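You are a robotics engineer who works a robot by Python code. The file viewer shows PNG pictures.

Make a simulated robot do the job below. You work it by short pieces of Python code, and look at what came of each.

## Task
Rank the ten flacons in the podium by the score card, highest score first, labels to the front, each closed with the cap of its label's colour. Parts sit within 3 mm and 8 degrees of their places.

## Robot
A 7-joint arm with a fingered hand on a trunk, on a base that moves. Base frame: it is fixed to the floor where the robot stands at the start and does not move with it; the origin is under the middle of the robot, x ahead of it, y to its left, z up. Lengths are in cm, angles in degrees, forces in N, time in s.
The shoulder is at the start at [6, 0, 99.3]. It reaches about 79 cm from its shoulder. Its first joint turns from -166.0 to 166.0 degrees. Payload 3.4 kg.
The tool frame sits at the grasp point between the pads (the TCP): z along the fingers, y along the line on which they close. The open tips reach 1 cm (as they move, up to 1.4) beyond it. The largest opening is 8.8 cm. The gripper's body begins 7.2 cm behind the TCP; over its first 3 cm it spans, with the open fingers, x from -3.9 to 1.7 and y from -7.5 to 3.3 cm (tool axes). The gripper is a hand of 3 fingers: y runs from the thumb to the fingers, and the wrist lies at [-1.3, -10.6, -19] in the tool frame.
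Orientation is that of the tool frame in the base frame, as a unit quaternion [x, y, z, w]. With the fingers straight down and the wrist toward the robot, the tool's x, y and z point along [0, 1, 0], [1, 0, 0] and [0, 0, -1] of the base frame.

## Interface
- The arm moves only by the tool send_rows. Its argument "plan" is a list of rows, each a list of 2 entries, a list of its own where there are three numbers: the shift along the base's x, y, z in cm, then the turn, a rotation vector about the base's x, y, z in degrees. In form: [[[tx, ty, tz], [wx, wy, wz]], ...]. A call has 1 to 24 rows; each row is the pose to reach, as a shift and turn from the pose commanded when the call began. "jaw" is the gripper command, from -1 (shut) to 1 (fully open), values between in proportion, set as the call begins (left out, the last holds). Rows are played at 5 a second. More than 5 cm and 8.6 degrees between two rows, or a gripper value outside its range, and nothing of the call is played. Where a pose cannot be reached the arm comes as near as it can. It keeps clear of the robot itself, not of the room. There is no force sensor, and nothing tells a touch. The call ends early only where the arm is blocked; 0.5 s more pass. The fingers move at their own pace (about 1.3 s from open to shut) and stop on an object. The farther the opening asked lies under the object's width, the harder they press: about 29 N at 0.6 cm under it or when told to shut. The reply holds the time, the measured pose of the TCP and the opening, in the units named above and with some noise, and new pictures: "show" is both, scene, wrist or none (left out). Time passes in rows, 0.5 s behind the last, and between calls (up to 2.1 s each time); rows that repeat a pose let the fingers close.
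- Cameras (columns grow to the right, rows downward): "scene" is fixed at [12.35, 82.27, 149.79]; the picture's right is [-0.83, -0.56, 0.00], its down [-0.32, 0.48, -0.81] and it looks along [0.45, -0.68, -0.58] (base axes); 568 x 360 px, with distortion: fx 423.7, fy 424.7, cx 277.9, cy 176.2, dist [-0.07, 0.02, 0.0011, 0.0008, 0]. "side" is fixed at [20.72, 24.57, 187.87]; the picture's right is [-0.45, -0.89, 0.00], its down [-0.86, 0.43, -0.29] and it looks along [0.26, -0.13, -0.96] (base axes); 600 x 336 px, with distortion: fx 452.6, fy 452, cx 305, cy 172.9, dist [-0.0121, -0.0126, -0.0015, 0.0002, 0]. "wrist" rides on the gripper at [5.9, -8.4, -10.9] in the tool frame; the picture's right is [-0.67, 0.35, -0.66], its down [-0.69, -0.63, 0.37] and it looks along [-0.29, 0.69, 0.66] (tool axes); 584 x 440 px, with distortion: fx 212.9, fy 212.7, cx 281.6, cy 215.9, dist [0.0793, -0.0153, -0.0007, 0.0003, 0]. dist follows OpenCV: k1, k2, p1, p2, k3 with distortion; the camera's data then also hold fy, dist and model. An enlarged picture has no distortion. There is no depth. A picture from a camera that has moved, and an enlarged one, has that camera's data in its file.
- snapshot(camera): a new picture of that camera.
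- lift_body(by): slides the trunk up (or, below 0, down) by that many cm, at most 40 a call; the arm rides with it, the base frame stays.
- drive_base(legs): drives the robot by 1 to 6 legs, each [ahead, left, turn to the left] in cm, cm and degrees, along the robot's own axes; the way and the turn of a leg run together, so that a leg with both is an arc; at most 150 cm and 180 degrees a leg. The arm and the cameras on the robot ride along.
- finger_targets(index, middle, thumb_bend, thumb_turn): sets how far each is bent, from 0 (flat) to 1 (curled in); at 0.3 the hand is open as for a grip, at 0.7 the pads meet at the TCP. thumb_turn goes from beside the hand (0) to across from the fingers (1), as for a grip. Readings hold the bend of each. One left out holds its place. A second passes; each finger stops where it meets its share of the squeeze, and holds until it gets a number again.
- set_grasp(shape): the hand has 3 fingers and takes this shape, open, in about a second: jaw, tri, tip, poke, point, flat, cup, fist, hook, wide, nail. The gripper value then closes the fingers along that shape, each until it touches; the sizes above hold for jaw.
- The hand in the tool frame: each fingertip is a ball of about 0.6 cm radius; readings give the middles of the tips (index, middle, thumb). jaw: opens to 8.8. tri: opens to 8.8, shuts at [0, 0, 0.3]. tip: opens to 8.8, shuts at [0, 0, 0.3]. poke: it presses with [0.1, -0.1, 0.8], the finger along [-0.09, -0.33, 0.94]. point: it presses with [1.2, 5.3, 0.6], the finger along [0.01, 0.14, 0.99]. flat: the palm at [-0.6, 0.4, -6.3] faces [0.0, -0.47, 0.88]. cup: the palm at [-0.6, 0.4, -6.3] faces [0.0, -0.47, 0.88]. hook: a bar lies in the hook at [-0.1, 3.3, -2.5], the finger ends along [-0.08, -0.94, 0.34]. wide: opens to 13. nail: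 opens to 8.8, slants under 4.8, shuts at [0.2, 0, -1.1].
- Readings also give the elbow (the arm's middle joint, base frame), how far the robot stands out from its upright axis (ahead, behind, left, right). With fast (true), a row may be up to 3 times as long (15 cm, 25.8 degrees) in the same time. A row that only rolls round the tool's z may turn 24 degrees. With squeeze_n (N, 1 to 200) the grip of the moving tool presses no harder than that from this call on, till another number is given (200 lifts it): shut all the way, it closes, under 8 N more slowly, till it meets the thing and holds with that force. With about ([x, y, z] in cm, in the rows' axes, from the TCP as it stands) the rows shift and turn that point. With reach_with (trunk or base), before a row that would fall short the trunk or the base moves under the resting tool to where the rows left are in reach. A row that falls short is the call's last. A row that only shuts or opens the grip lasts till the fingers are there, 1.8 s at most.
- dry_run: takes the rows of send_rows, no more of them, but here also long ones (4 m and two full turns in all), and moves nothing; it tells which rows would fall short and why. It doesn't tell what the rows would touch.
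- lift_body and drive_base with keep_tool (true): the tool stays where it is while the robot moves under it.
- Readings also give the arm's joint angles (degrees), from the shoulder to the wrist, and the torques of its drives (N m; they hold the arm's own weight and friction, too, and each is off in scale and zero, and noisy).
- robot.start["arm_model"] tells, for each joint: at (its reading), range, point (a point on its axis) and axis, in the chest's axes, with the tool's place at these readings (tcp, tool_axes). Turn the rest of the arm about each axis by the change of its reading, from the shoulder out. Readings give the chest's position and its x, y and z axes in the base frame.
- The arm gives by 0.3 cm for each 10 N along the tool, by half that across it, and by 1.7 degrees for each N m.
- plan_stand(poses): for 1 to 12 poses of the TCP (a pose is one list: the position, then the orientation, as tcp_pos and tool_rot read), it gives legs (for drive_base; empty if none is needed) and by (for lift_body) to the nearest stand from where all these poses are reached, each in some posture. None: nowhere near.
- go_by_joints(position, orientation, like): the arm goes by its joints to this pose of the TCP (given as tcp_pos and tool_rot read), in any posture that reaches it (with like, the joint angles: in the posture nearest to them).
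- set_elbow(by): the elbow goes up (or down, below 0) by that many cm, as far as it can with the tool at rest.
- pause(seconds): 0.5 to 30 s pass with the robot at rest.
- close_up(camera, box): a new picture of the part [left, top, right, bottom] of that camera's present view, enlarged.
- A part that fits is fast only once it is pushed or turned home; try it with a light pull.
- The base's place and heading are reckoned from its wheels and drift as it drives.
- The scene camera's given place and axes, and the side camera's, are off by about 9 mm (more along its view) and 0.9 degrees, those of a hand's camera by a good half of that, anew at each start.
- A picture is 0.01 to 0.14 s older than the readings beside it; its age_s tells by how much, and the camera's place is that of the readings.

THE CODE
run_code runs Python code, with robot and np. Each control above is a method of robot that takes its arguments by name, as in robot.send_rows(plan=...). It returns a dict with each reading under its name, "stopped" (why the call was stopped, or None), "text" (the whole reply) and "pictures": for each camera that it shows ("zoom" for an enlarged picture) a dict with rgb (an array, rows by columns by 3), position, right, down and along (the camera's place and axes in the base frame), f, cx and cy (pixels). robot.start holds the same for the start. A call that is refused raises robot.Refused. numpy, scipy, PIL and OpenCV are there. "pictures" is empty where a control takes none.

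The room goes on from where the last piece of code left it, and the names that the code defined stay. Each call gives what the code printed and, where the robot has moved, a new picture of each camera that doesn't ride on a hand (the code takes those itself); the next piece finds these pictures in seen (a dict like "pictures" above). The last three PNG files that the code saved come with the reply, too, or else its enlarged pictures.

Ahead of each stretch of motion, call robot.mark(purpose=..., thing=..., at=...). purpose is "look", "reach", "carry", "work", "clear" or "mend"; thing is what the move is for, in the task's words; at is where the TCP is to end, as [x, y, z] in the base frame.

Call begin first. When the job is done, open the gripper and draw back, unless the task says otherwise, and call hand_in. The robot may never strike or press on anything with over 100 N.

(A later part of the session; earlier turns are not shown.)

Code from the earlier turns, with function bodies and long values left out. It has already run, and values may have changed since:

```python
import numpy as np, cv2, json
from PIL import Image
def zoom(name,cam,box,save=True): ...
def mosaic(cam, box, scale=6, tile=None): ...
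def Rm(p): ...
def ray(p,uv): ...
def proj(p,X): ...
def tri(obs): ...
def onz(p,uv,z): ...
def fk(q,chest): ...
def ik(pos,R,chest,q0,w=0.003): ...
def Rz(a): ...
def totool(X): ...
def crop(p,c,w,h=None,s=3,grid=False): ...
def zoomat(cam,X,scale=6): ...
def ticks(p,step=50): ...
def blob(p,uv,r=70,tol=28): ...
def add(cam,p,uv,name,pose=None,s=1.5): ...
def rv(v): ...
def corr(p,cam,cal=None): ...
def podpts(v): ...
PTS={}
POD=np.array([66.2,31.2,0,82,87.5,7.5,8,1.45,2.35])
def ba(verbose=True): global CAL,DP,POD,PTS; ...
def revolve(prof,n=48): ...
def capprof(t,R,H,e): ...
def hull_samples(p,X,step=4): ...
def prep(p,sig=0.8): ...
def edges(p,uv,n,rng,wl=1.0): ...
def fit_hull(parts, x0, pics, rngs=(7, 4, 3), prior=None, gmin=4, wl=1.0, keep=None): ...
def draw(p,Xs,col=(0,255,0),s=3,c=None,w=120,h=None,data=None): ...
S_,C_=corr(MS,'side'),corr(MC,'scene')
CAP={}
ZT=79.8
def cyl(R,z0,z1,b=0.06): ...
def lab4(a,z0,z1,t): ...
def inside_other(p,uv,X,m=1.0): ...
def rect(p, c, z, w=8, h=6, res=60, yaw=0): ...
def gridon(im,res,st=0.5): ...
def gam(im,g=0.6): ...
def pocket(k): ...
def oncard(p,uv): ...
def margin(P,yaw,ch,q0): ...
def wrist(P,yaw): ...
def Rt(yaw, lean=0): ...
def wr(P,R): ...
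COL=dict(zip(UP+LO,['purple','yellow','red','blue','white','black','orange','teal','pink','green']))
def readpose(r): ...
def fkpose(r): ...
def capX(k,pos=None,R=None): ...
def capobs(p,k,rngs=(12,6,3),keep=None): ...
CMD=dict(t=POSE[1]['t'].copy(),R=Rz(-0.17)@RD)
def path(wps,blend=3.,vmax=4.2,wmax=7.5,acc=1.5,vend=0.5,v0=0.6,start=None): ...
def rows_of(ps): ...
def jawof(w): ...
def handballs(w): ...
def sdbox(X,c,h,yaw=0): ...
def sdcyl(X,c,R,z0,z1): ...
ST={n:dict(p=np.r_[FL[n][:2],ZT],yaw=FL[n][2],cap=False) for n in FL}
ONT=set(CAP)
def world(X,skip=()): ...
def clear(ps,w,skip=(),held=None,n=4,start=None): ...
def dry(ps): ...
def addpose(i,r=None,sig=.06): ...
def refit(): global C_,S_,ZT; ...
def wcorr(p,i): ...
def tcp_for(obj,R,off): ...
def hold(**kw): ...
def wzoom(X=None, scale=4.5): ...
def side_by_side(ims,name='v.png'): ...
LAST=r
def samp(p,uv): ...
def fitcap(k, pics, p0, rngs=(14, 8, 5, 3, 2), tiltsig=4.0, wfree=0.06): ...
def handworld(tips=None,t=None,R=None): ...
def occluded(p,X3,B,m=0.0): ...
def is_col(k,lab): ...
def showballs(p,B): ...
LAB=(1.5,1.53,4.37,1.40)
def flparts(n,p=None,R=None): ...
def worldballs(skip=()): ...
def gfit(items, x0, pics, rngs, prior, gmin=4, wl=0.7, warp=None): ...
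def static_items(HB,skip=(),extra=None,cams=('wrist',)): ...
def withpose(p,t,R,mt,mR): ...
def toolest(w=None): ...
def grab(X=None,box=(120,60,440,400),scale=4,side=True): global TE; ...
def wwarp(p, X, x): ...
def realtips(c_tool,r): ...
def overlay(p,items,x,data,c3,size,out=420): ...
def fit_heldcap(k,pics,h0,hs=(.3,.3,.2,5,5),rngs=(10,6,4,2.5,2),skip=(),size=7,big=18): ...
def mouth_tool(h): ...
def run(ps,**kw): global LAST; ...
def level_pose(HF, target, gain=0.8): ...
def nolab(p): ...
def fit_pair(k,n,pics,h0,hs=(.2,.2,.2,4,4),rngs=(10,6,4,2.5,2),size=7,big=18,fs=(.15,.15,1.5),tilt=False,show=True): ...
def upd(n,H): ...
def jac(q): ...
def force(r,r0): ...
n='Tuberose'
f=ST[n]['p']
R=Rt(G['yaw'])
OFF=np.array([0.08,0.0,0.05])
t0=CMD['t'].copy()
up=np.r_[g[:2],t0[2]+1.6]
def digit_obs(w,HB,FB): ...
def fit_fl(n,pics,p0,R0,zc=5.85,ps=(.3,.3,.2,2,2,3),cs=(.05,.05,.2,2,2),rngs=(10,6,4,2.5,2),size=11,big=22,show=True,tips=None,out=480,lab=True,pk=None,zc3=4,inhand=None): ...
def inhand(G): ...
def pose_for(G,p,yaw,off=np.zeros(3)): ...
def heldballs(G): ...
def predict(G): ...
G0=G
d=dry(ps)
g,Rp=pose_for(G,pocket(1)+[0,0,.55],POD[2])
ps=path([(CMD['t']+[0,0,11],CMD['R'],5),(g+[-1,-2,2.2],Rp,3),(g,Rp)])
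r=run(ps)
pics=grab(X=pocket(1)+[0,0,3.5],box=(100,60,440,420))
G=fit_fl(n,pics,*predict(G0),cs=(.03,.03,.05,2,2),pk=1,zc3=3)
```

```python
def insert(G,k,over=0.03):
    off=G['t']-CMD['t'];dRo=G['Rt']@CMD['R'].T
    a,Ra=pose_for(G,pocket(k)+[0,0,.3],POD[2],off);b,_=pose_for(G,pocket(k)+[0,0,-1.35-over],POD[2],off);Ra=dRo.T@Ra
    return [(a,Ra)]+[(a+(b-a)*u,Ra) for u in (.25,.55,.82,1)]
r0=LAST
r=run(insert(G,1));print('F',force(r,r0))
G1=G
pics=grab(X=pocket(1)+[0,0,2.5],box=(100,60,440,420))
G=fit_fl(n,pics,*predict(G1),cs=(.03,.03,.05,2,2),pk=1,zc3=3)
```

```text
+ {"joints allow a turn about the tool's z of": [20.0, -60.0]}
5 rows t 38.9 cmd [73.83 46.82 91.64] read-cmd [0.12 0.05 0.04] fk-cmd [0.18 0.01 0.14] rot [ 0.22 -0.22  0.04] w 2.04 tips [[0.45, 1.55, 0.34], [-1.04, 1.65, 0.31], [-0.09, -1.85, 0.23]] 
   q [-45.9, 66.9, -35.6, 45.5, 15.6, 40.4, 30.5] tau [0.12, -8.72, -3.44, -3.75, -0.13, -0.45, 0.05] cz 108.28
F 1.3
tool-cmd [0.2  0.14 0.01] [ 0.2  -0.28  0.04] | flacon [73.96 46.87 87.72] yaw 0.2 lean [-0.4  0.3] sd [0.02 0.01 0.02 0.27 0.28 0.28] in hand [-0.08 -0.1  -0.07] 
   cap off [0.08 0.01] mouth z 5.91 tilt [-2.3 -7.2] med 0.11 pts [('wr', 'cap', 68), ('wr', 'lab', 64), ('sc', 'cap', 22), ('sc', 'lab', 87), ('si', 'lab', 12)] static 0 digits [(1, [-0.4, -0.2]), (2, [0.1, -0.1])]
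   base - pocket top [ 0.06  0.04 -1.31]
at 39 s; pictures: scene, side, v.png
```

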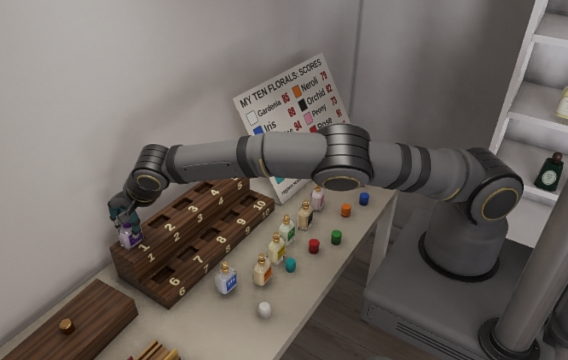

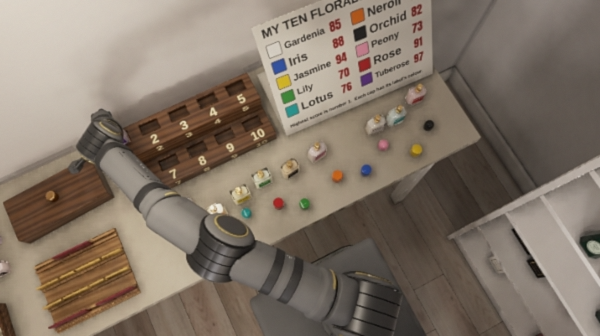

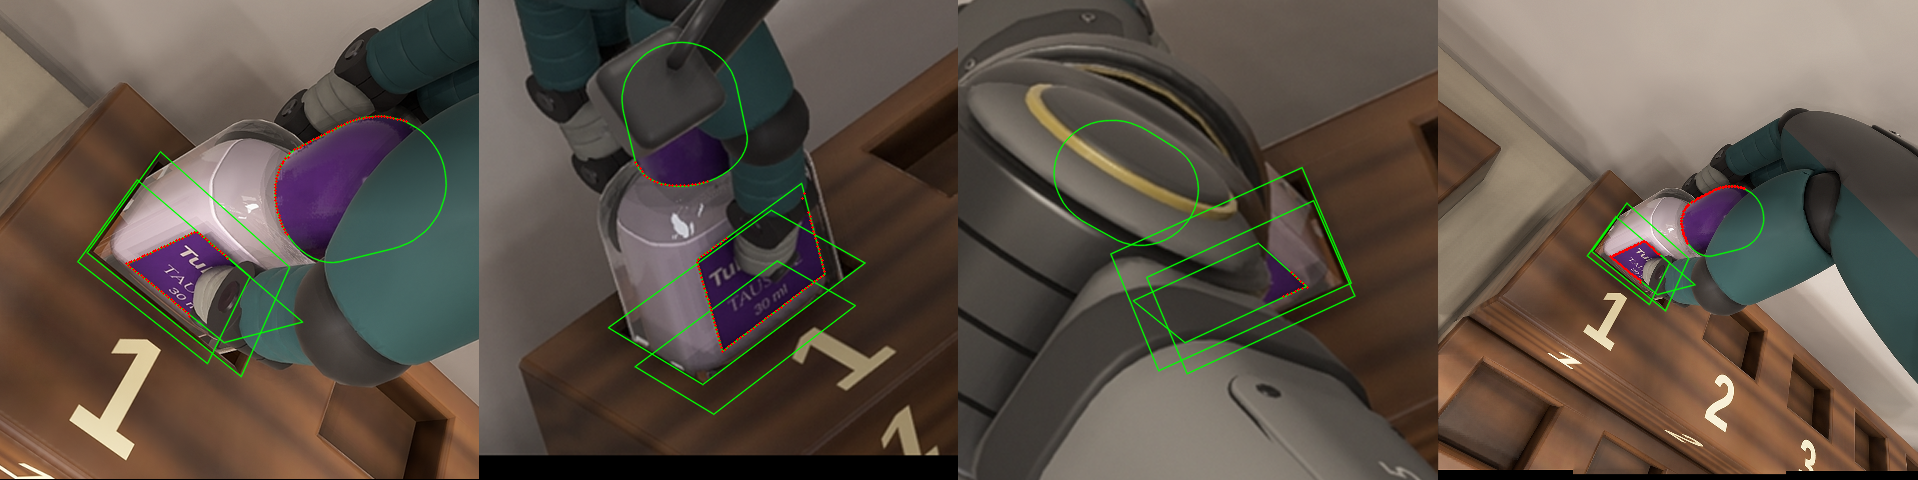

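```python
def placed(n,k,G):
    ST[n].update(p=np.r_[pocket(k)[:2],pocket(k)[2]-1.33],yaw=POD[2],cap=True,zvis=pocket(k)[2]+1.0)
def loc_tool(pics,show=True,c3=None):
    t,R=TE;HB=handworld(None,t,R);items=static_items(HB,())
    x,m,data,sd=gfit(items,np.zeros(6),pics[:1],(10,6,3,2),lambda x:x/np.r_[[.06]*3,[.1]*3]*.7,warp=wwarp)
    print('tool-cmd',(t+x[:3]-CMD['t']).round(2),'corr',x.round(2),'med',round(m,2),'n',sum(len(d[2]) for d in data))
    if show: side_by_side([overlay(p,items,x,data,CMD['t']-[0,0,2] if c3 is None else c3,12,400) for p in pics])
    return t+x[:3],rv(x[3:6])@R
def safe_run(ps,w,skip=(),held=None,minc=0.25,ignore=(),from_row=0,**kw):
    d=dry(ps);st=None if from_row==0 else dict(t=ps[from_row-1][0],R=ps[from_row-1][1])
    c=clear(ps[from_row:],w,skip,held,n=5,start=st);print(len(ps),d,c)
    bad=[o for o in c if o[0]<minc and o[1] not in ignore]
    if 'every row' not in d or bad: raise RuntimeError('not run: '+str(bad))
    r=run(ps,**kw)
    if r['stopped']: raise RuntimeError('stopped')
    return r
placed('Tuberose',1,G)
k='yellow';c=np.r_[CAP[k][:2],ZT];R=Rt(0)
CAPOFF=np.array([-0.08,0.0,1.65])
g=tcp_for(c,R,CAPOFF)
ps=path([(CMD['t']+[0,-2.5,8],CMD['R'],4),((52,5,96),R,12),(g+[0,0,11],R,5),(g+[0,0,3],R)],vmax=4.8,acc=2)
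print(len(ps),dry(ps),clear(ps,4.4))
```

```text
19 every row is in reach [(0.63, 'Tuberose', 0, 11), (1.41, 'yellow', 18, 11), (1.96, 'podup', 0, 23), (2.03, 'wall', 0, 15)]
at 39 s; pictures: scene, side
```

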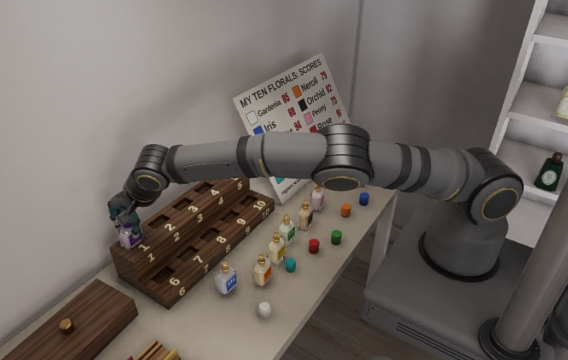

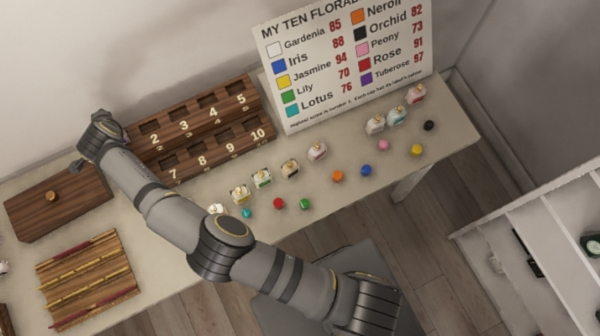

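```python
robot.mark(purpose='clear',thing='Tuberose flacon',at=(CMD['t']+[0,-2.5,8]).round(2).tolist())
r=hold(jaw=jawof(4.4))
robot.mark(purpose='reach',thing='yellow cap',at=g.round(2).tolist())
r=safe_run(ps,4.4)
pics=grab(X=c+[0,0,2]);tt,RR=loc_tool(pics)
def check_placed(n,k,show=True,zc=5.85):
    X=pocket(k)+[0,0,3.2];ps_=[]
    for cam in ('scene','side'):
        s=corr(zoomat(cam,X),cam);s.update(cam=cam,rs=1,step=2.5);ps_.append(s)
    return ps_,fit_still(n,ps_,ST[n]['p'],ST[n]['yaw'],pk=k,show=show)
def fit_still(n,ps_,p0,yaw,pk=None,show=True,zc=5.85,name='v2.png'):
    k=COL[n];X0=capX(k,np.zeros(3));L0=lab4(*LAB);R0=Rz(yaw);WB=np.vstack([handworld(),worldballs((n,k))])
    fp=lambda x:(p0+x[:3],rv(x[3:6])@R0)
    XC=lambda x:(X0@rv([x[9],x[10],0]).T+[x[6],x[7],zc+x[8]])@fp(x)[1].T+fp(x)[0]
    XL=lambda x:L0@fp(x)[1].T+fp(x)[0]
    items=[dict(X=XC,keep=lambda p,X3,uv,ins,x:is_col(k,ins)&~occluded(p,X3,WB,.05),name='cap'),dict(X=XL,keep=lambda p,X3,uv,ins,x:~occluded(p,X3,WB,.05),name='lab')]
    x,m,data,sd=gfit(items,np.zeros(11),ps_,(6,4,2.5,2),lambda x:x/np.array([.2,.2,.1,.3,.3,3,.05,.05,.3,3,3])*.7)
    p,Rf=fp(x);print(n,'base - pocket' if pk else 'base',(p-(pocket(pk) if pk else 0)).round(2),'yaw',np.degrees(np.arctan2(Rf[1,0],Rf[0,0])).round(1),'lean',x[3:5].round(1),'cap off',x[6:8].round(2),'mouth',round(zc+x[8],2),'tilt',x[9:].round(1),'med',round(m,2),[(d[0]['cam'][:2],items[d[1]]['name'],len(d[2])) for d in data])
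    ims=[overlay(q,items,x,data,p+[0,0,4.6],10,450) for q in ps_]
    if show: side_by_side(ims+[crop(nolab(ps_[0]),proj(ps_[0],p+[0,0,6.5]),130,130,3.4)['rgb']],name)
    return x,ims
_=check_placed('Tuberose',1)
```

```text
+ {"joints allow a turn about the tool's z of": [20.0, -60.0]}
1 rows t 40.2 cmd [73.83 46.82 91.64] read-cmd [ 0.09 -0.   -0.09] fk-cmd [ 0.1   0.09 -0.09] rot [ 0.14 -0.08  0.06] w 4.25 tips [[0.52, 2.84, 0.38], [-1.01, 2.81, 0.33], [-0.03, -2.98, 0.19]] 
   q [-46.0, 67.1, -35.6, 45.5, 15.6, 40.4, 30.6] tau [0.24, -9.33, -3.7, -4.13, -0.11, -0.39, 0.0] cz 108.27
19 every row is in reach [(0.63, 'Tuberose', 0, 11), (1.41, 'yellow', 18, 11), (1.96, 'podup', 0, 23), (2.03, 'wall', 0, 15), (3.6, 'table', 18, 11)]
  + {"joints allow a turn about the tool's z of": [360.0, -160.0]}
19 rows t 44.9 cmd [ 41.85 -15.69  84.76] read-cmd [ 0.12 -0.09 -0.15] fk-cmd [ 0.16 -0.2  -0.02] rot [-0.04 -0.17 -0.23] w 4.24 tips [[0.52, 2.84, 0.38], [-1.01, 2.81, 0.33], [-0.03, -2.98, 0.19]] 
   q [33.2, 39.8, -35.8, 114.6, 87.2, 52.6, -130.0] tau [0.07, -6.28, -3.07, -2.81, 0.18, 0.17, 0.03] cz 108.38
tool-cmd [ 0.23  0.02 -0.09] corr [ 0.1   0.13 -0.03 -0.04 -0.03 -0.01] med 0.35 n 252
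Tuberose base - pocket [ 0.04  0.04 -1.32] yaw 0.2 lean [-0.1 -0.6] cap off [ 0.05 -0.01] mouth 5.79 tilt [ 0.1 -0.9] med 0.21 [('sc', 'cap', 113), ('sc', 'lab', 116), ('si', 'cap', 101), ('si', 'lab', 96)]
at 45 s; pictures: scene, side, v.png, v2.png
```

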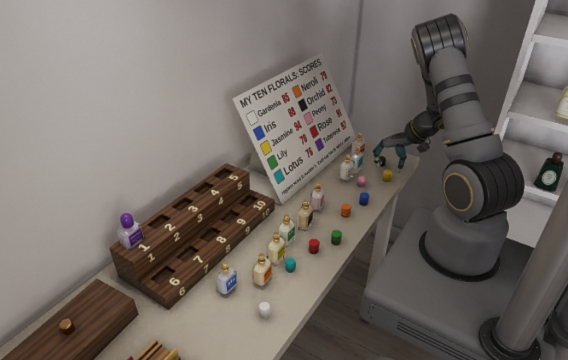

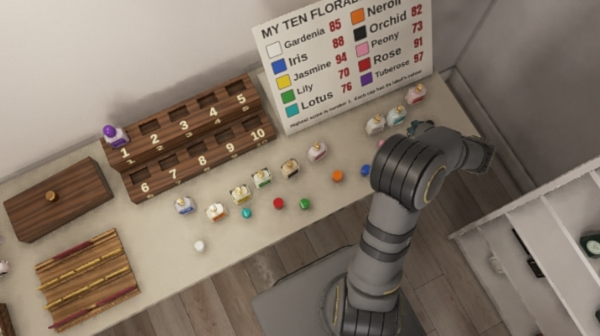

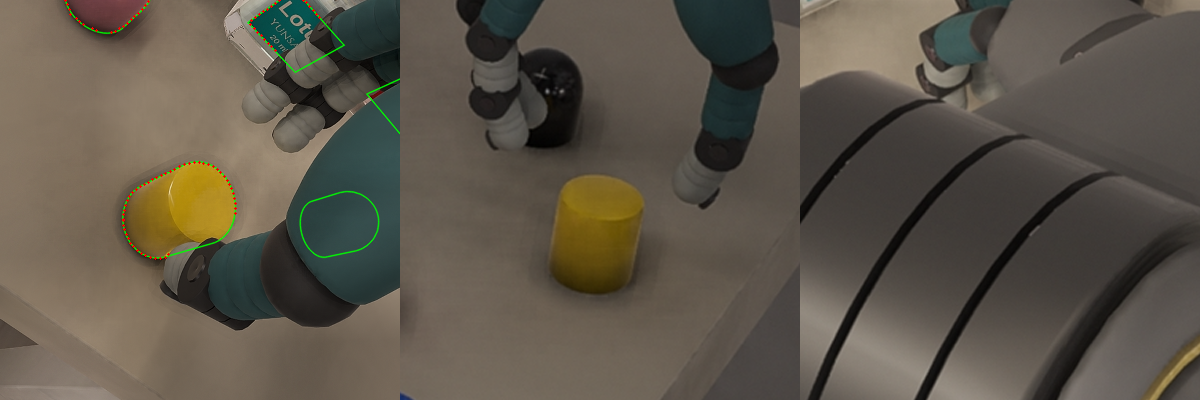

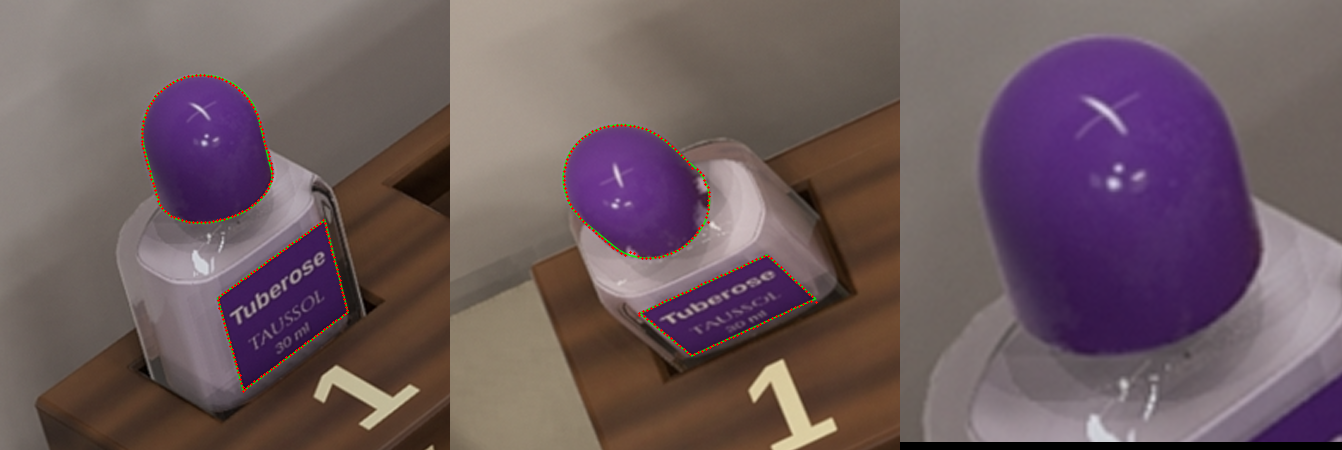

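```python
def grip_cap(k,tt,R=None,sq=10,off=None):
    R=CMD['R'] if R is None else R;c=np.r_[CAP[k][:2],ZT]
    g=tcp_for(c,R,CAPOFF if off is None else off)-(tt-CMD['t']);t0=CMD['t'].copy()
    ps=[(np.r_[t0[:2]+(g-t0)[:2]*min(1,u*2.5),t0[2]+(g-t0)[2]*u],R) for u in (.25,.62,.9,1)]
    safe_run(ps,4.4,[k],minc=0.2)
    hold(jaw=-1,squeeze_n=sq);ONT.discard(k)
    pics=grab(X=c+[0,0,1.4])
    return pics,fit_heldcap(k,pics,[-.15,-.1,CAPOFF[2]-1.3,0,0])
pics,HF=grip_cap('yellow',tt)
n='Jasmine';f=ST[n]['p'];Rf=Rt(ST[n]['yaw'])
g=tcp_for(f+[0,0,8.4],Rf,mouth_tool(HF['h']))
for via,yw in (((50,5,93),0),((53,12,93),0),((55,14,93),0)):
    ps=path([(CMD['t']+[0.5,0,11],CMD['R'],5),(via,Rt(yw),10),(g+[0,0,2.5],Rf,3),(g,Rf)],vmax=4.6,acc=1.8)
    print(len(ps),dry(ps),clear(ps[2:],2.4,[k],held=[[0,0,0.4,1.3]],start=dict(t=ps[1][0],R=ps[1][1])))
```

```text
4 every row is in reach [(0.69, 'table', 3, 11), (3.58, 'Lotus', 2, 15), (3.79, 'black', 3, 19), (4.04, 'pink', 3, 6), (5.85, 'Gardenia', 2, 15)]
  + {"joints allow a turn about the tool's z of": [360.0, -160.0]}
4 rows t 46.3 cmd [ 41.62 -15.71  81.85] read-cmd [ 0.11  0.05 -0.15] fk-cmd [ 0.09 -0.13  0.  ] rot [-0.01 -0.12 -0.09] w 4.24 tips [[0.52, 2.84, 0.38], [-1.01, 2.81, 0.33], [-0.03, -2.98, 0.19]] 
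   q [35.6, 44.5, -33.2, 113.7, 91.6, 52.4, -134.9] tau [0.35, -5.99, -2.9, -2.79, 0.25, 0.17, -0.04] cz 108.38
  + {"joints allow a turn about the tool's z of": [360.0, -160.0]}
1 rows t 47.9 cmd [ 41.62 -15.71  81.85] read-cmd [ 0.11  0.05 -0.15] fk-cmd [ 0.09 -0.13  0.  ] rot [-0.01 -0.12 -0.09] w 1.83 tips [[0.52, 1.53, 0.29], [-0.85, 1.43, 0.29], [0.02, -1.8, 0.16]] 
   q [35.6, 44.5, -33.2, 113.7, 91.6, 52.4, -134.9] tau [0.13, -6.35, -3.16, -2.61, 0.18, 0.23, 0.0] cz 108.38
tool corr [ 0.08  0.03  0.    0.01 -0.07  0.15] tool-cmd [ 0.16 -0.01 -0.04] | in hand [-0.14 -0.04  0.38 -0.29 -0.7 ] sd [0.01 0.02 0.03 0.71 0.49] med 0.31 
   mouth [ 41.76 -15.87  80.13] axis [-0.5  0.7] pts [('wrist', 'held', 79), ('wrist', 'pink', 59), ('wrist', 'Gardenia', 40), ('wrist', 'Gardenia', 38), ('wrist', 'Lotus', 37), ('wrist', 'Lotus', 34), ('wrist', 'Lotus', 32), ('scene', 'held', 74)]
14 every row is in reach [(0.48, 'Jasmine', 11, 84), (3.14, 'Lily', 9, 84), (3.17, 'Orchid', 7, 84), (3.71, 'Peony', 6, 84)]
15 every row is in reach [(0.48, 'Jasmine', 12, 84), (3.09, 'Lily', 10, 84), (3.22, 'Orchid', 8, 84), (3.34, 'Peony', 6, 84)]
15 every row is in reach [(0.48, 'Jasmine', 12, 84), (3.11, 'Lily', 10, 84), (3.25, 'Peony', 6, 84), (3.45, 'Orchid', 8, 84)]
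at 48 s; pictures: scene, side, v.png
```

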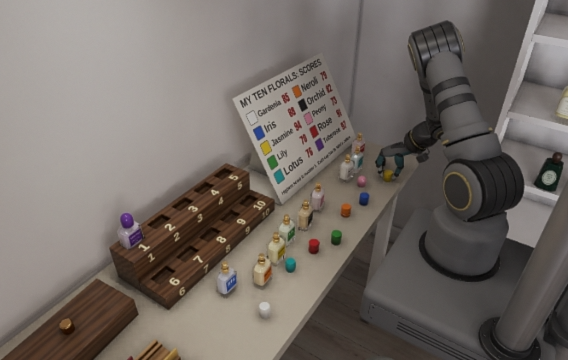

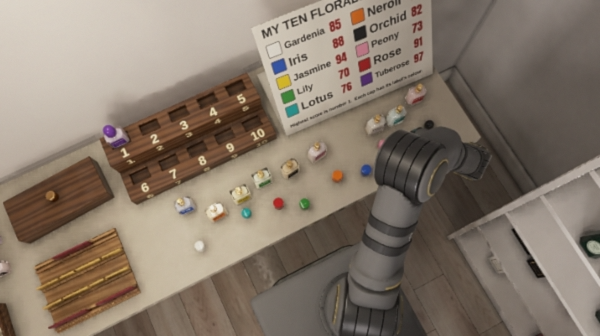

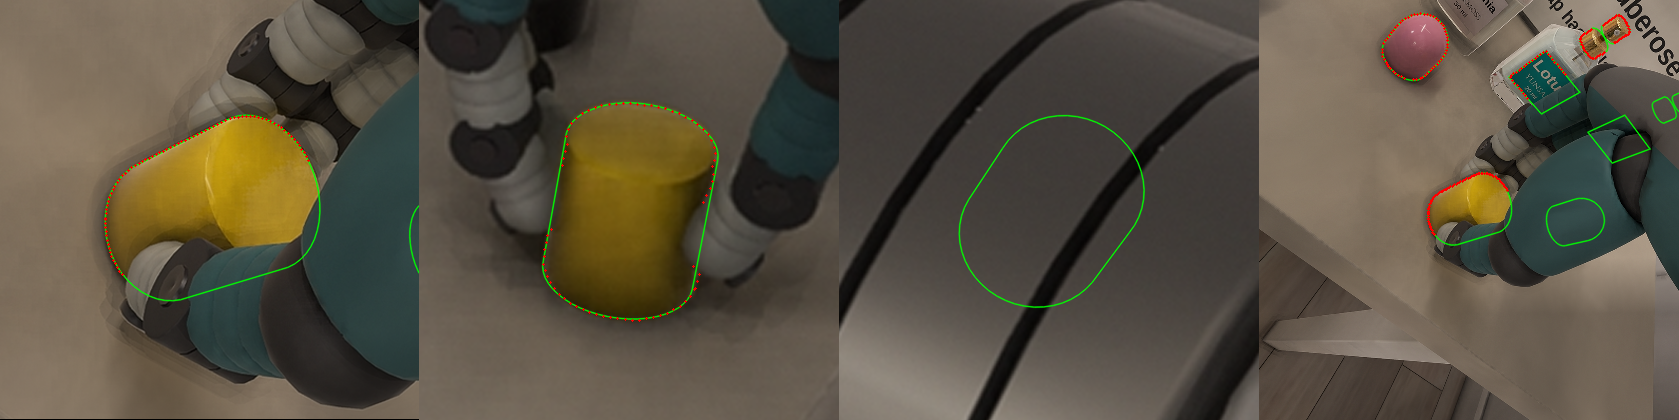

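```python
OFF=np.array([0.12,-0.03,0.02])
g=tcp_for(f+[0,0,8.4],Rf,mouth_tool(HF['h']))-OFF
ps=path([(CMD['t']+[0.5,0,11],CMD['R'],5),((51,8,93),Rt(0),10),(g+[0,0,2.5],Rf,3),(g,Rf)],vmax=4.6,acc=1.8)
chain=ps+[(np.r_[g[:2],ZT+4.1],Rf),(np.r_[g[:2],ZT+14],Rf),(pocket(2)+[0,0,6],Rf),(pocket(2)+[0,0,2.6],Rf)]
print(robot.dry_run(plan=rows_of(chain))['text'])
robot.mark(purpose='carry',thing='yellow cap onto the Jasmine flacon',at=(g-[0,0,2.5]).round(2).tolist())
r=safe_run(ps,2.4,[k],held=[[0,0,0.4,1.3]],from_row=2)
pics=grab(X=f+[0,0,7.5]);H=fit_pair(k,n,pics,HF['h'],hs=(.1,.1,.1,2,2),fs=(.02,.02,.3))
```

```text
every row is in reach
fingertips at the last pose, as now bent (base frame): [[75.5, 40.0, 91.3], [75.4, 38.6, 91.3], [72.3, 39.5, 91.4]]
14 every row is in reach [(0.46, 'Jasmine', 11, 84), (3.11, 'Lily', 9, 84), (3.18, 'Orchid', 7, 84), (3.59, 'Peony', 6, 84), (5.0, 'Neroli', 11, 84)]
  + {"joints allow a turn about the tool's z of": [330.0, 0.0]}
14 rows t 52.3 cmd [50.8  27.47 90.17] read-cmd [-0.04 -0.09 -0.01] fk-cmd [ 0.06 -0.29  0.03] rot [ 0.09  0.1  -0.09] w 1.9 tips [[0.53, 1.39, 0.33], [-0.85, 1.43, 0.29], [-0.04, -1.6, 0.25]] 
   q [-25.5, 7.2, -3.6, 140.9, 76.4, -12.6, -58.3] tau [0.29, -4.1, -0.4, -3.14, -0.15, -0.21, 0.05] cz 108.31
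tool-cmd [ 0.02 -0.14 -0.  ] [0.11 0.1  0.08] | in hand [-0.28 -0.07  0.3  -0.39 -0.72] | flacon moved xy [ 0.03 -0.  ] z 0.0 turn -0.1 tilt [-0.  -0.3] med 0.28 
   mouth - collar top [-0.13 -0.25  1.96] axis [-0.2  0.5] pts [('wr', 'held', 74), ('wr', 'col', 60), ('wr', 'lab', 65), ('sc', 'held', 82), ('sc', 'noz', 9), ('sc', 'col', 55), ('sc', 'lab', 61)]
at 52 s; pictures: scene, side, v.png
```

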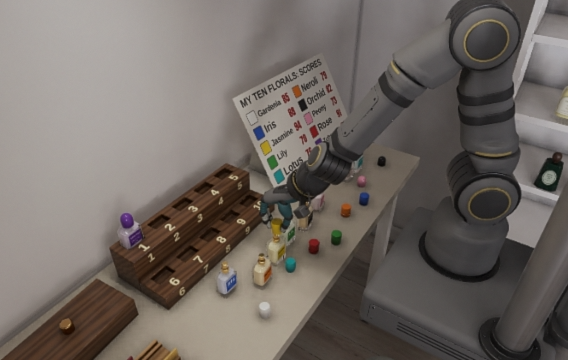

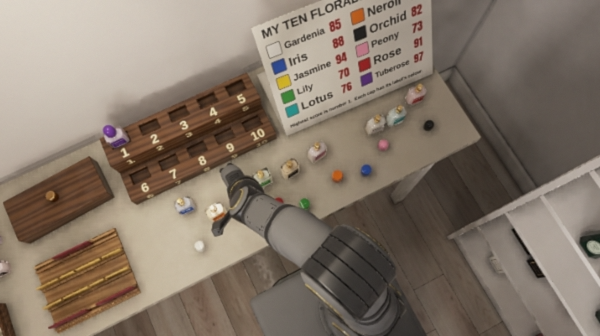

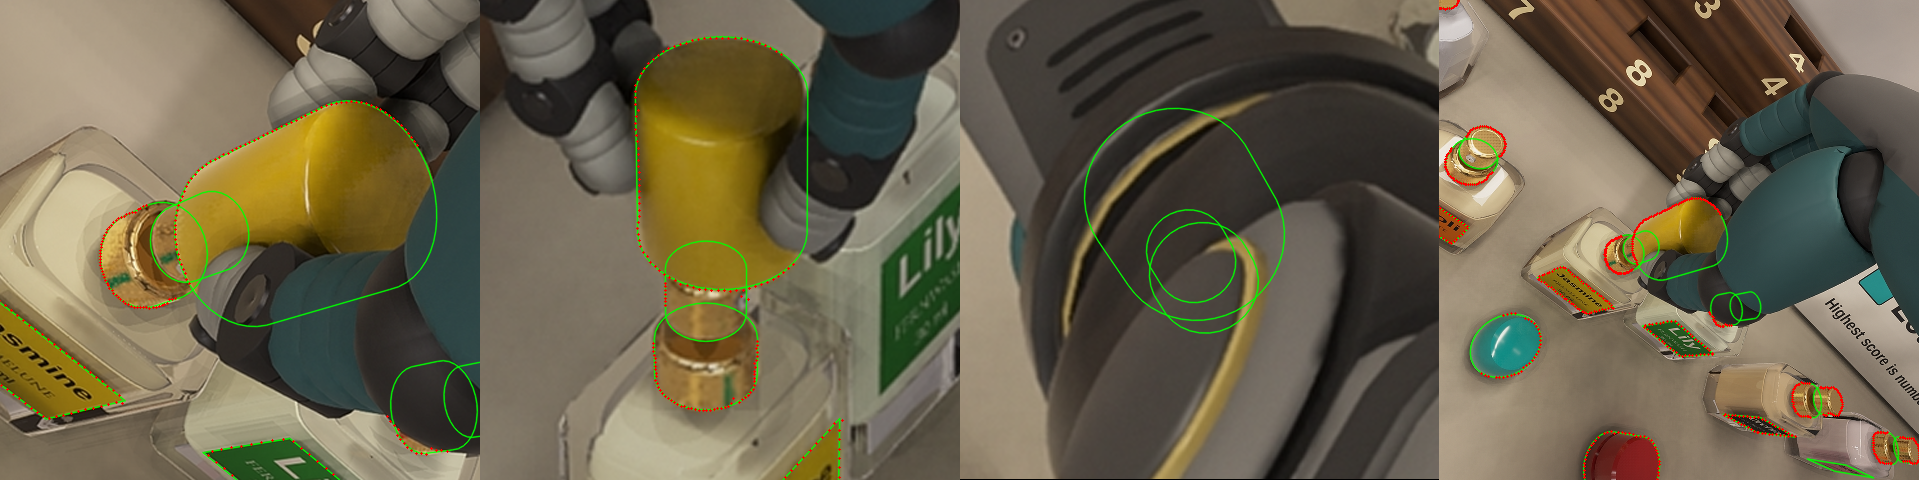

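```python
def over_head(H,z=6.8,gain=0.7):
    base=H['top']-[0,0,6.5]
    a,Rn=level_pose(H,base+[0,0,8.2],gain);b,_=level_pose(H,base+[0,0,z],gain)
    return [(a,Rn)]+[(a+(b-a)*u,Rn) for u in (.15,.55,.88,1)]
robot.mark(purpose='work',thing='yellow cap onto the Jasmine flacon',at=(CMD['t']+[.1,.2,-2.9]).round(2).tolist())
r0=LAST
r=run(over_head(H));print('F',force(r,r0))
pics=grab(X=f+[0,0,6.5]);H=fit_pair(k,n,pics,H['h'],hs=(.1,.1,.1,2,2),fs=(.05,.05,.5))
```

```text
+ {"joints allow a turn about the tool's z of": [330.0, 0.0]}
5 rows t 53.9 cmd [50.93 27.71 88.51] read-cmd [ 0.14 -0.12 -0.14] fk-cmd [ 0.15 -0.28 -0.02] rot [-0.32 -0.   -0.2 ] w 1.82 tips [[0.53, 1.39, 0.33], [-0.85, 1.43, 0.29], [0.18, -1.56, 0.23]] 
   q [-23.7, 11.4, -1.4, 140.2, 63.7, -14.2, -44.9] tau [0.15, -3.87, -0.24, -3.16, -0.12, -0.33, 0.03] cz 108.31
F 0.0
tool-cmd [ 0.14 -0.08 -0.01] [0.16 0.19 0.07] | in hand [-0.25 -0.07  0.32 -0.8  -0.6 ] | flacon moved xy [0.01 0.  ] z -0.0 turn 0.0 tilt [-0. -0.] med 0.3 
   mouth - collar top [0.11 0.08 0.28] axis [-0.6  0.4] pts [('wr', 'held', 70), ('wr', 'col', 17), ('wr', 'lab', 70), ('sc', 'held', 74), ('sc', 'col', 35), ('sc', 'lab', 64)]
at 54 s; pictures: scene, side, v.png
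```

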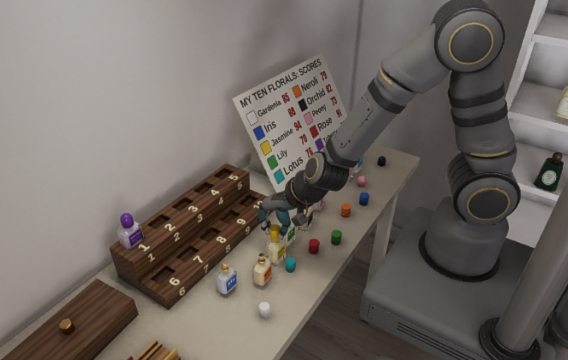

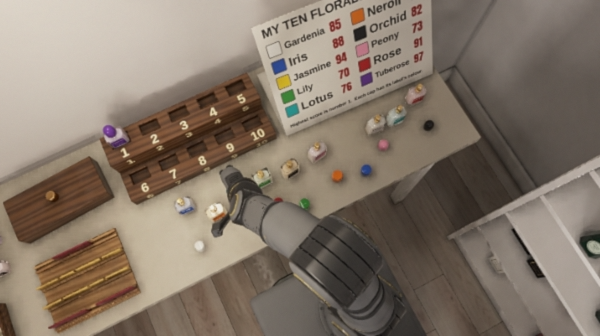

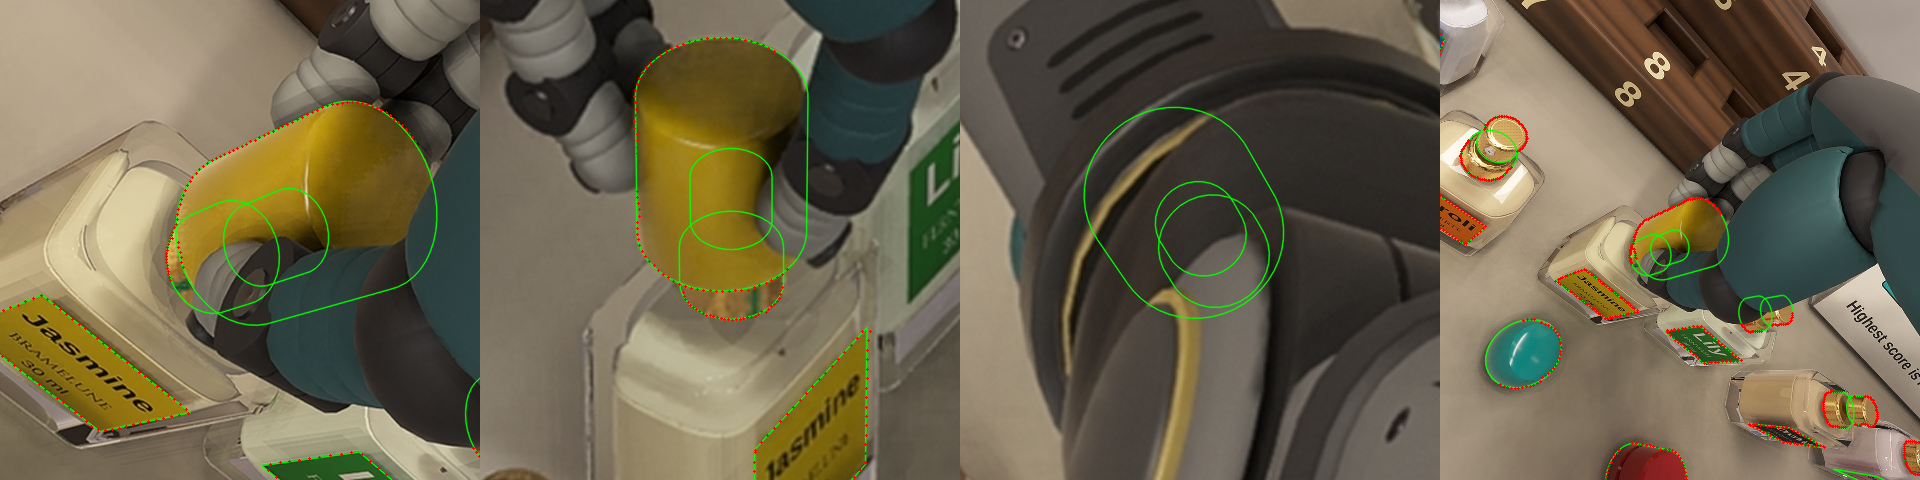

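```python
def onto_collar(H,z=6.18):
    e=H['mouth']-H['top'];t0=CMD['t']-[e[0],e[1],0];dz=6.5+e[2]-z
    return [(t0-[0,0,min(.12,e[2]*.4)],CMD['R']),(t0-[0,0,e[2]*.8],CMD['R']),(t0-[0,0,dz],CMD['R'])]
r=run(onto_collar(H));print('F',force(r,r0))
pics=grab(X=f+[0,0,6.5]);H=fit_pair(k,n,pics,H['h'],hs=(.1,.1,.1,2,2),fs=(.08,.08,.5))
```

```text
+ {"joints allow a turn about the tool's z of": [330.0, 0.0]}
3 rows t 54.9 cmd [50.82 27.62 87.91] read-cmd [ 0.01 -0.07 -0.09] fk-cmd [ 0.16 -0.14 -0.05] rot [-0.36 -0.02 -0.02] w 1.86 tips [[0.53, 1.39, 0.33], [-0.85, 1.43, 0.29], [0.18, -1.56, 0.23]] 
   q [-22.6, 12.7, -0.1, 140.3, 59.3, -15.1, -40.5] tau [0.34, -3.84, 0.24, -2.81, -0.12, -0.31, 0.05] cz 108.31
F 0.5
tool-cmd [ 0.12  0.02 -0.06] [0.14 0.23 0.03] | in hand [-0.25 -0.08  0.3  -0.83 -1.81] | flacon moved xy [0.01 0.01] z 0.0 turn -0.1 tilt [-0. -0.] med 0.29 
   mouth - collar top [-0.01  0.07 -0.35] axis [-0.5  1.6] pts [('wr', 'held', 71), ('wr', 'lab', 72), ('sc', 'held', 74), ('sc', 'lab', 64)]
at 55 s; pictures: scene, side, v.png
```

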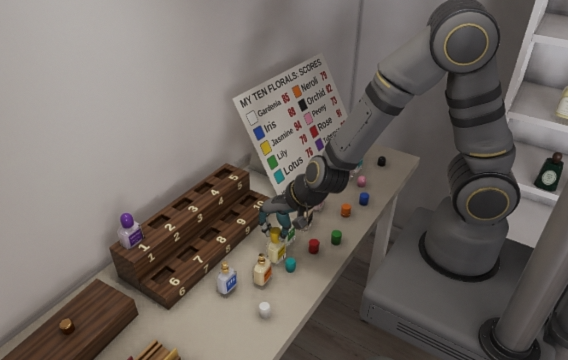

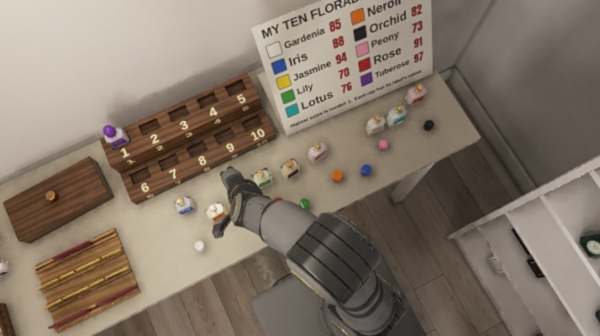

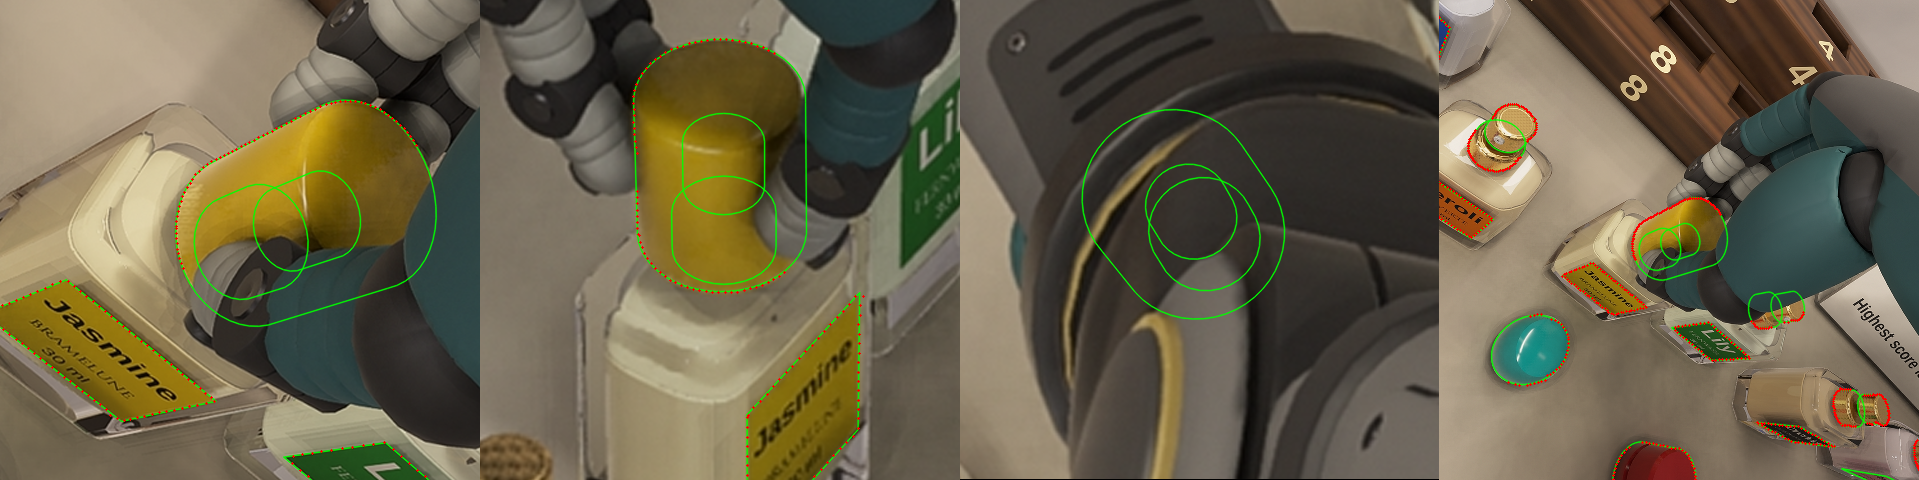

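```python
t0=CMD['t']+[-.03,-.05,0];R=CMD['R']
r=run([(t0-[0,0,z],R) for z in (.25,.5,.75)]);print('F',force(r,r0))
pics=grab(X=f+[0,0,6.5]);H=fit_pair(k,n,pics,H['h'],hs=(.1,.1,.15,3,3),fs=(.08,.08,.5))
Image.open('v.png').save('v2.png')
```

```text
+ {"joints allow a turn about the tool's z of": [330.0, 0.0]}
3 rows t 56.1 cmd [50.79 27.57 87.16] read-cmd [0.06 0.02 0.26] fk-cmd [ 0.13 -0.22  0.27] rot [ 0.11 -0.17 -0.1 ] w 1.9 tips [[0.48, 1.35, 0.31], [-0.85, 1.43, 0.29], [0.18, -1.56, 0.23]] 
   q [-20.7, 13.6, 1.3, 140.6, 53.9, -15.7, -35.3] tau [0.7, -2.17, -0.49, -0.21, 0.02, 0.25, -0.09] cz 108.32
F 7.0
tool-cmd [ 0.14 -0.02  0.29] [0.07 0.08 0.01] | in hand [-0.22 -0.11  0.15 -1.62 -1.61] | flacon moved xy [0.01 0.  ] z 0.0 turn -0.1 tilt [ 0. -0.] med 0.3 
   mouth - collar top [-0.03  0.02 -0.61] axis [-1.6  1. ] pts [('wr', 'held', 70), ('wr', 'lab', 74), ('sc', 'held', 73), ('sc', 'lab', 65)]
at 56 s; pictures: scene, side, v.png, v2.png
```

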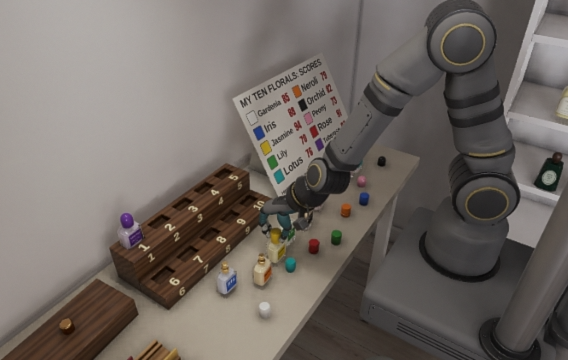

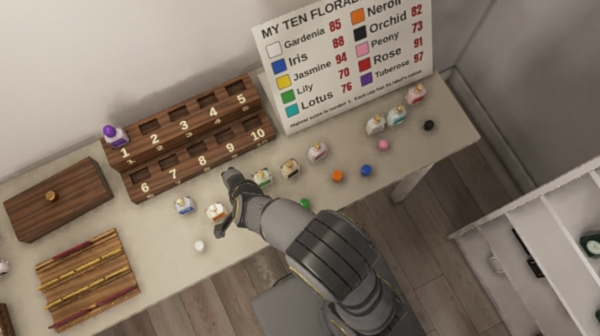

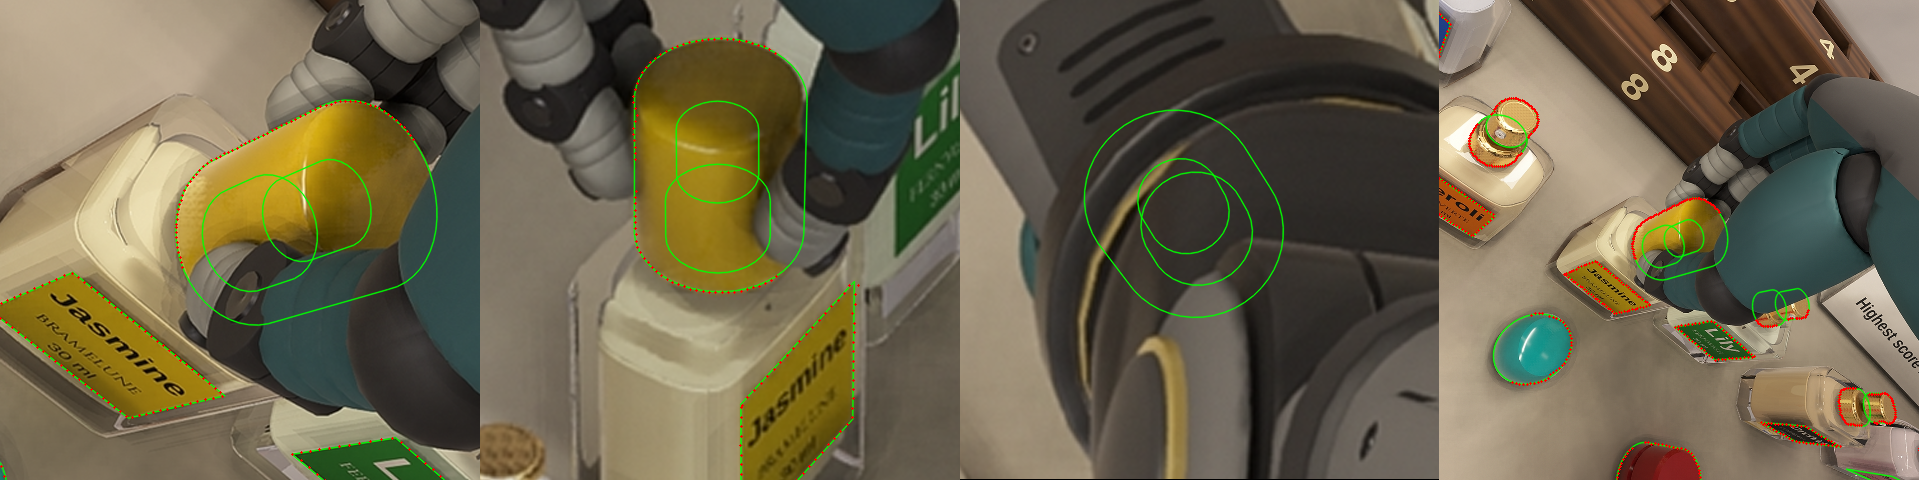

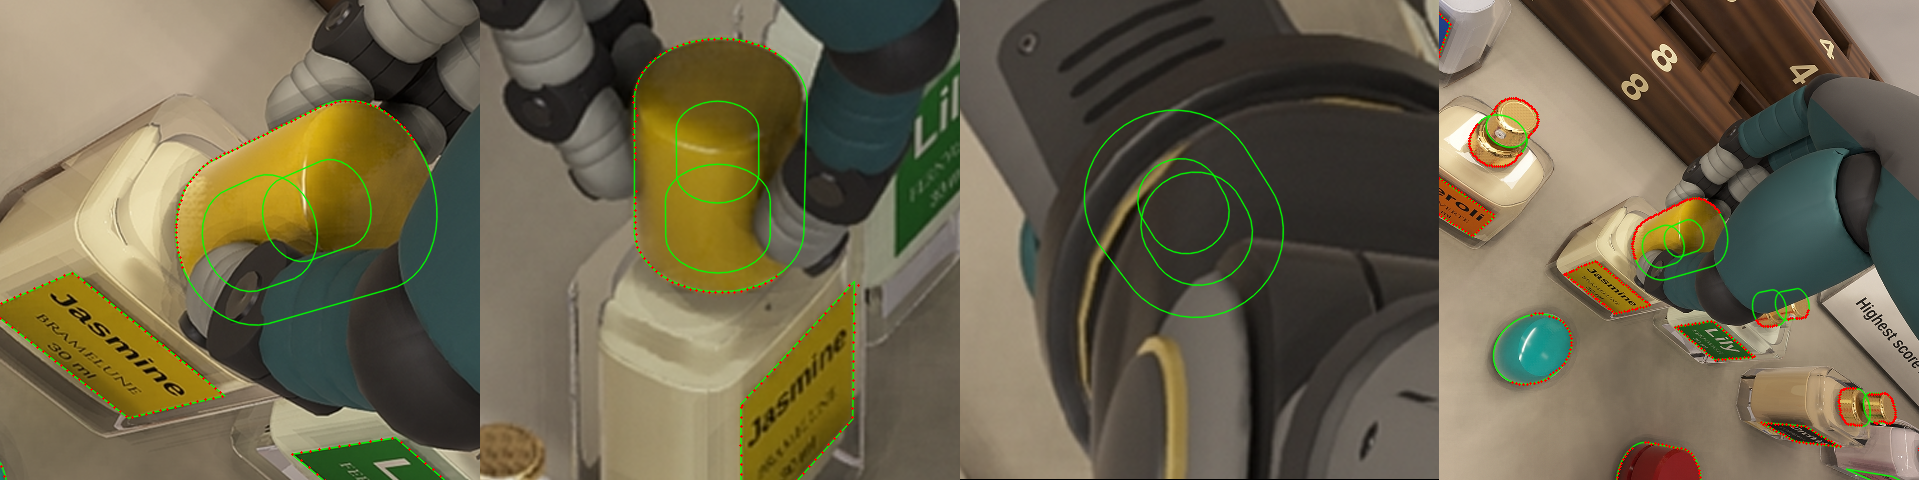

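```python
tp=CMD['t'].copy()
robot.mark(purpose='work',thing='try the yellow cap with a light pull',at=(tp+[0,0,.85]).round(2).tolist())
r=run([(tp+[0,0,z],R) for z in (.45,.85)]);print('F',force(r,r0))
pics=grab(X=f+[0,0,5.5]);H=fit_pair(k,n,pics,H['h'],hs=(.1,.1,.15,3,3),fs=(.1,.1,1),tilt=True,size=10)
```

```text
+ {"joints allow a turn about the tool's z of": [330.0, 0.0]}
2 rows t 57.0 cmd [50.79 27.57 88.01] read-cmd [-0.05  0.04 -0.06] fk-cmd [ 0.07 -0.07 -0.17] rot [0.05 0.09 0.01] w 1.88 tips [[0.48, 1.35, 0.31], [-0.85, 1.43, 0.29], [-0.02, -1.65, 0.24]] 
   q [-22.2, 12.5, 0.1, 140.6, 57.9, -14.8, -39.1] tau [-0.06, -4.7, -0.67, -3.54, -0.03, -0.32, -0.03] cz 108.3
F -1.5
tool-cmd [ 0.09  0.05 -0.17] [0.13 0.12 0.08] | in hand [-0.28 -0.09  0.31 -0.8  -0.59] | flacon moved xy [-0.19  0.16] z 0.25 turn 1.5 tilt [1.  0.9] med 0.29 
   mouth - collar top [ 0.    0.01 -0.62] axis [-0.5 -0. ] pts [('wr', 'held', 74), ('wr', 'lab', 74), ('sc', 'held', 77), ('sc', 'lab', 65)]
at 57 s; pictures: scene, side, v.png
```

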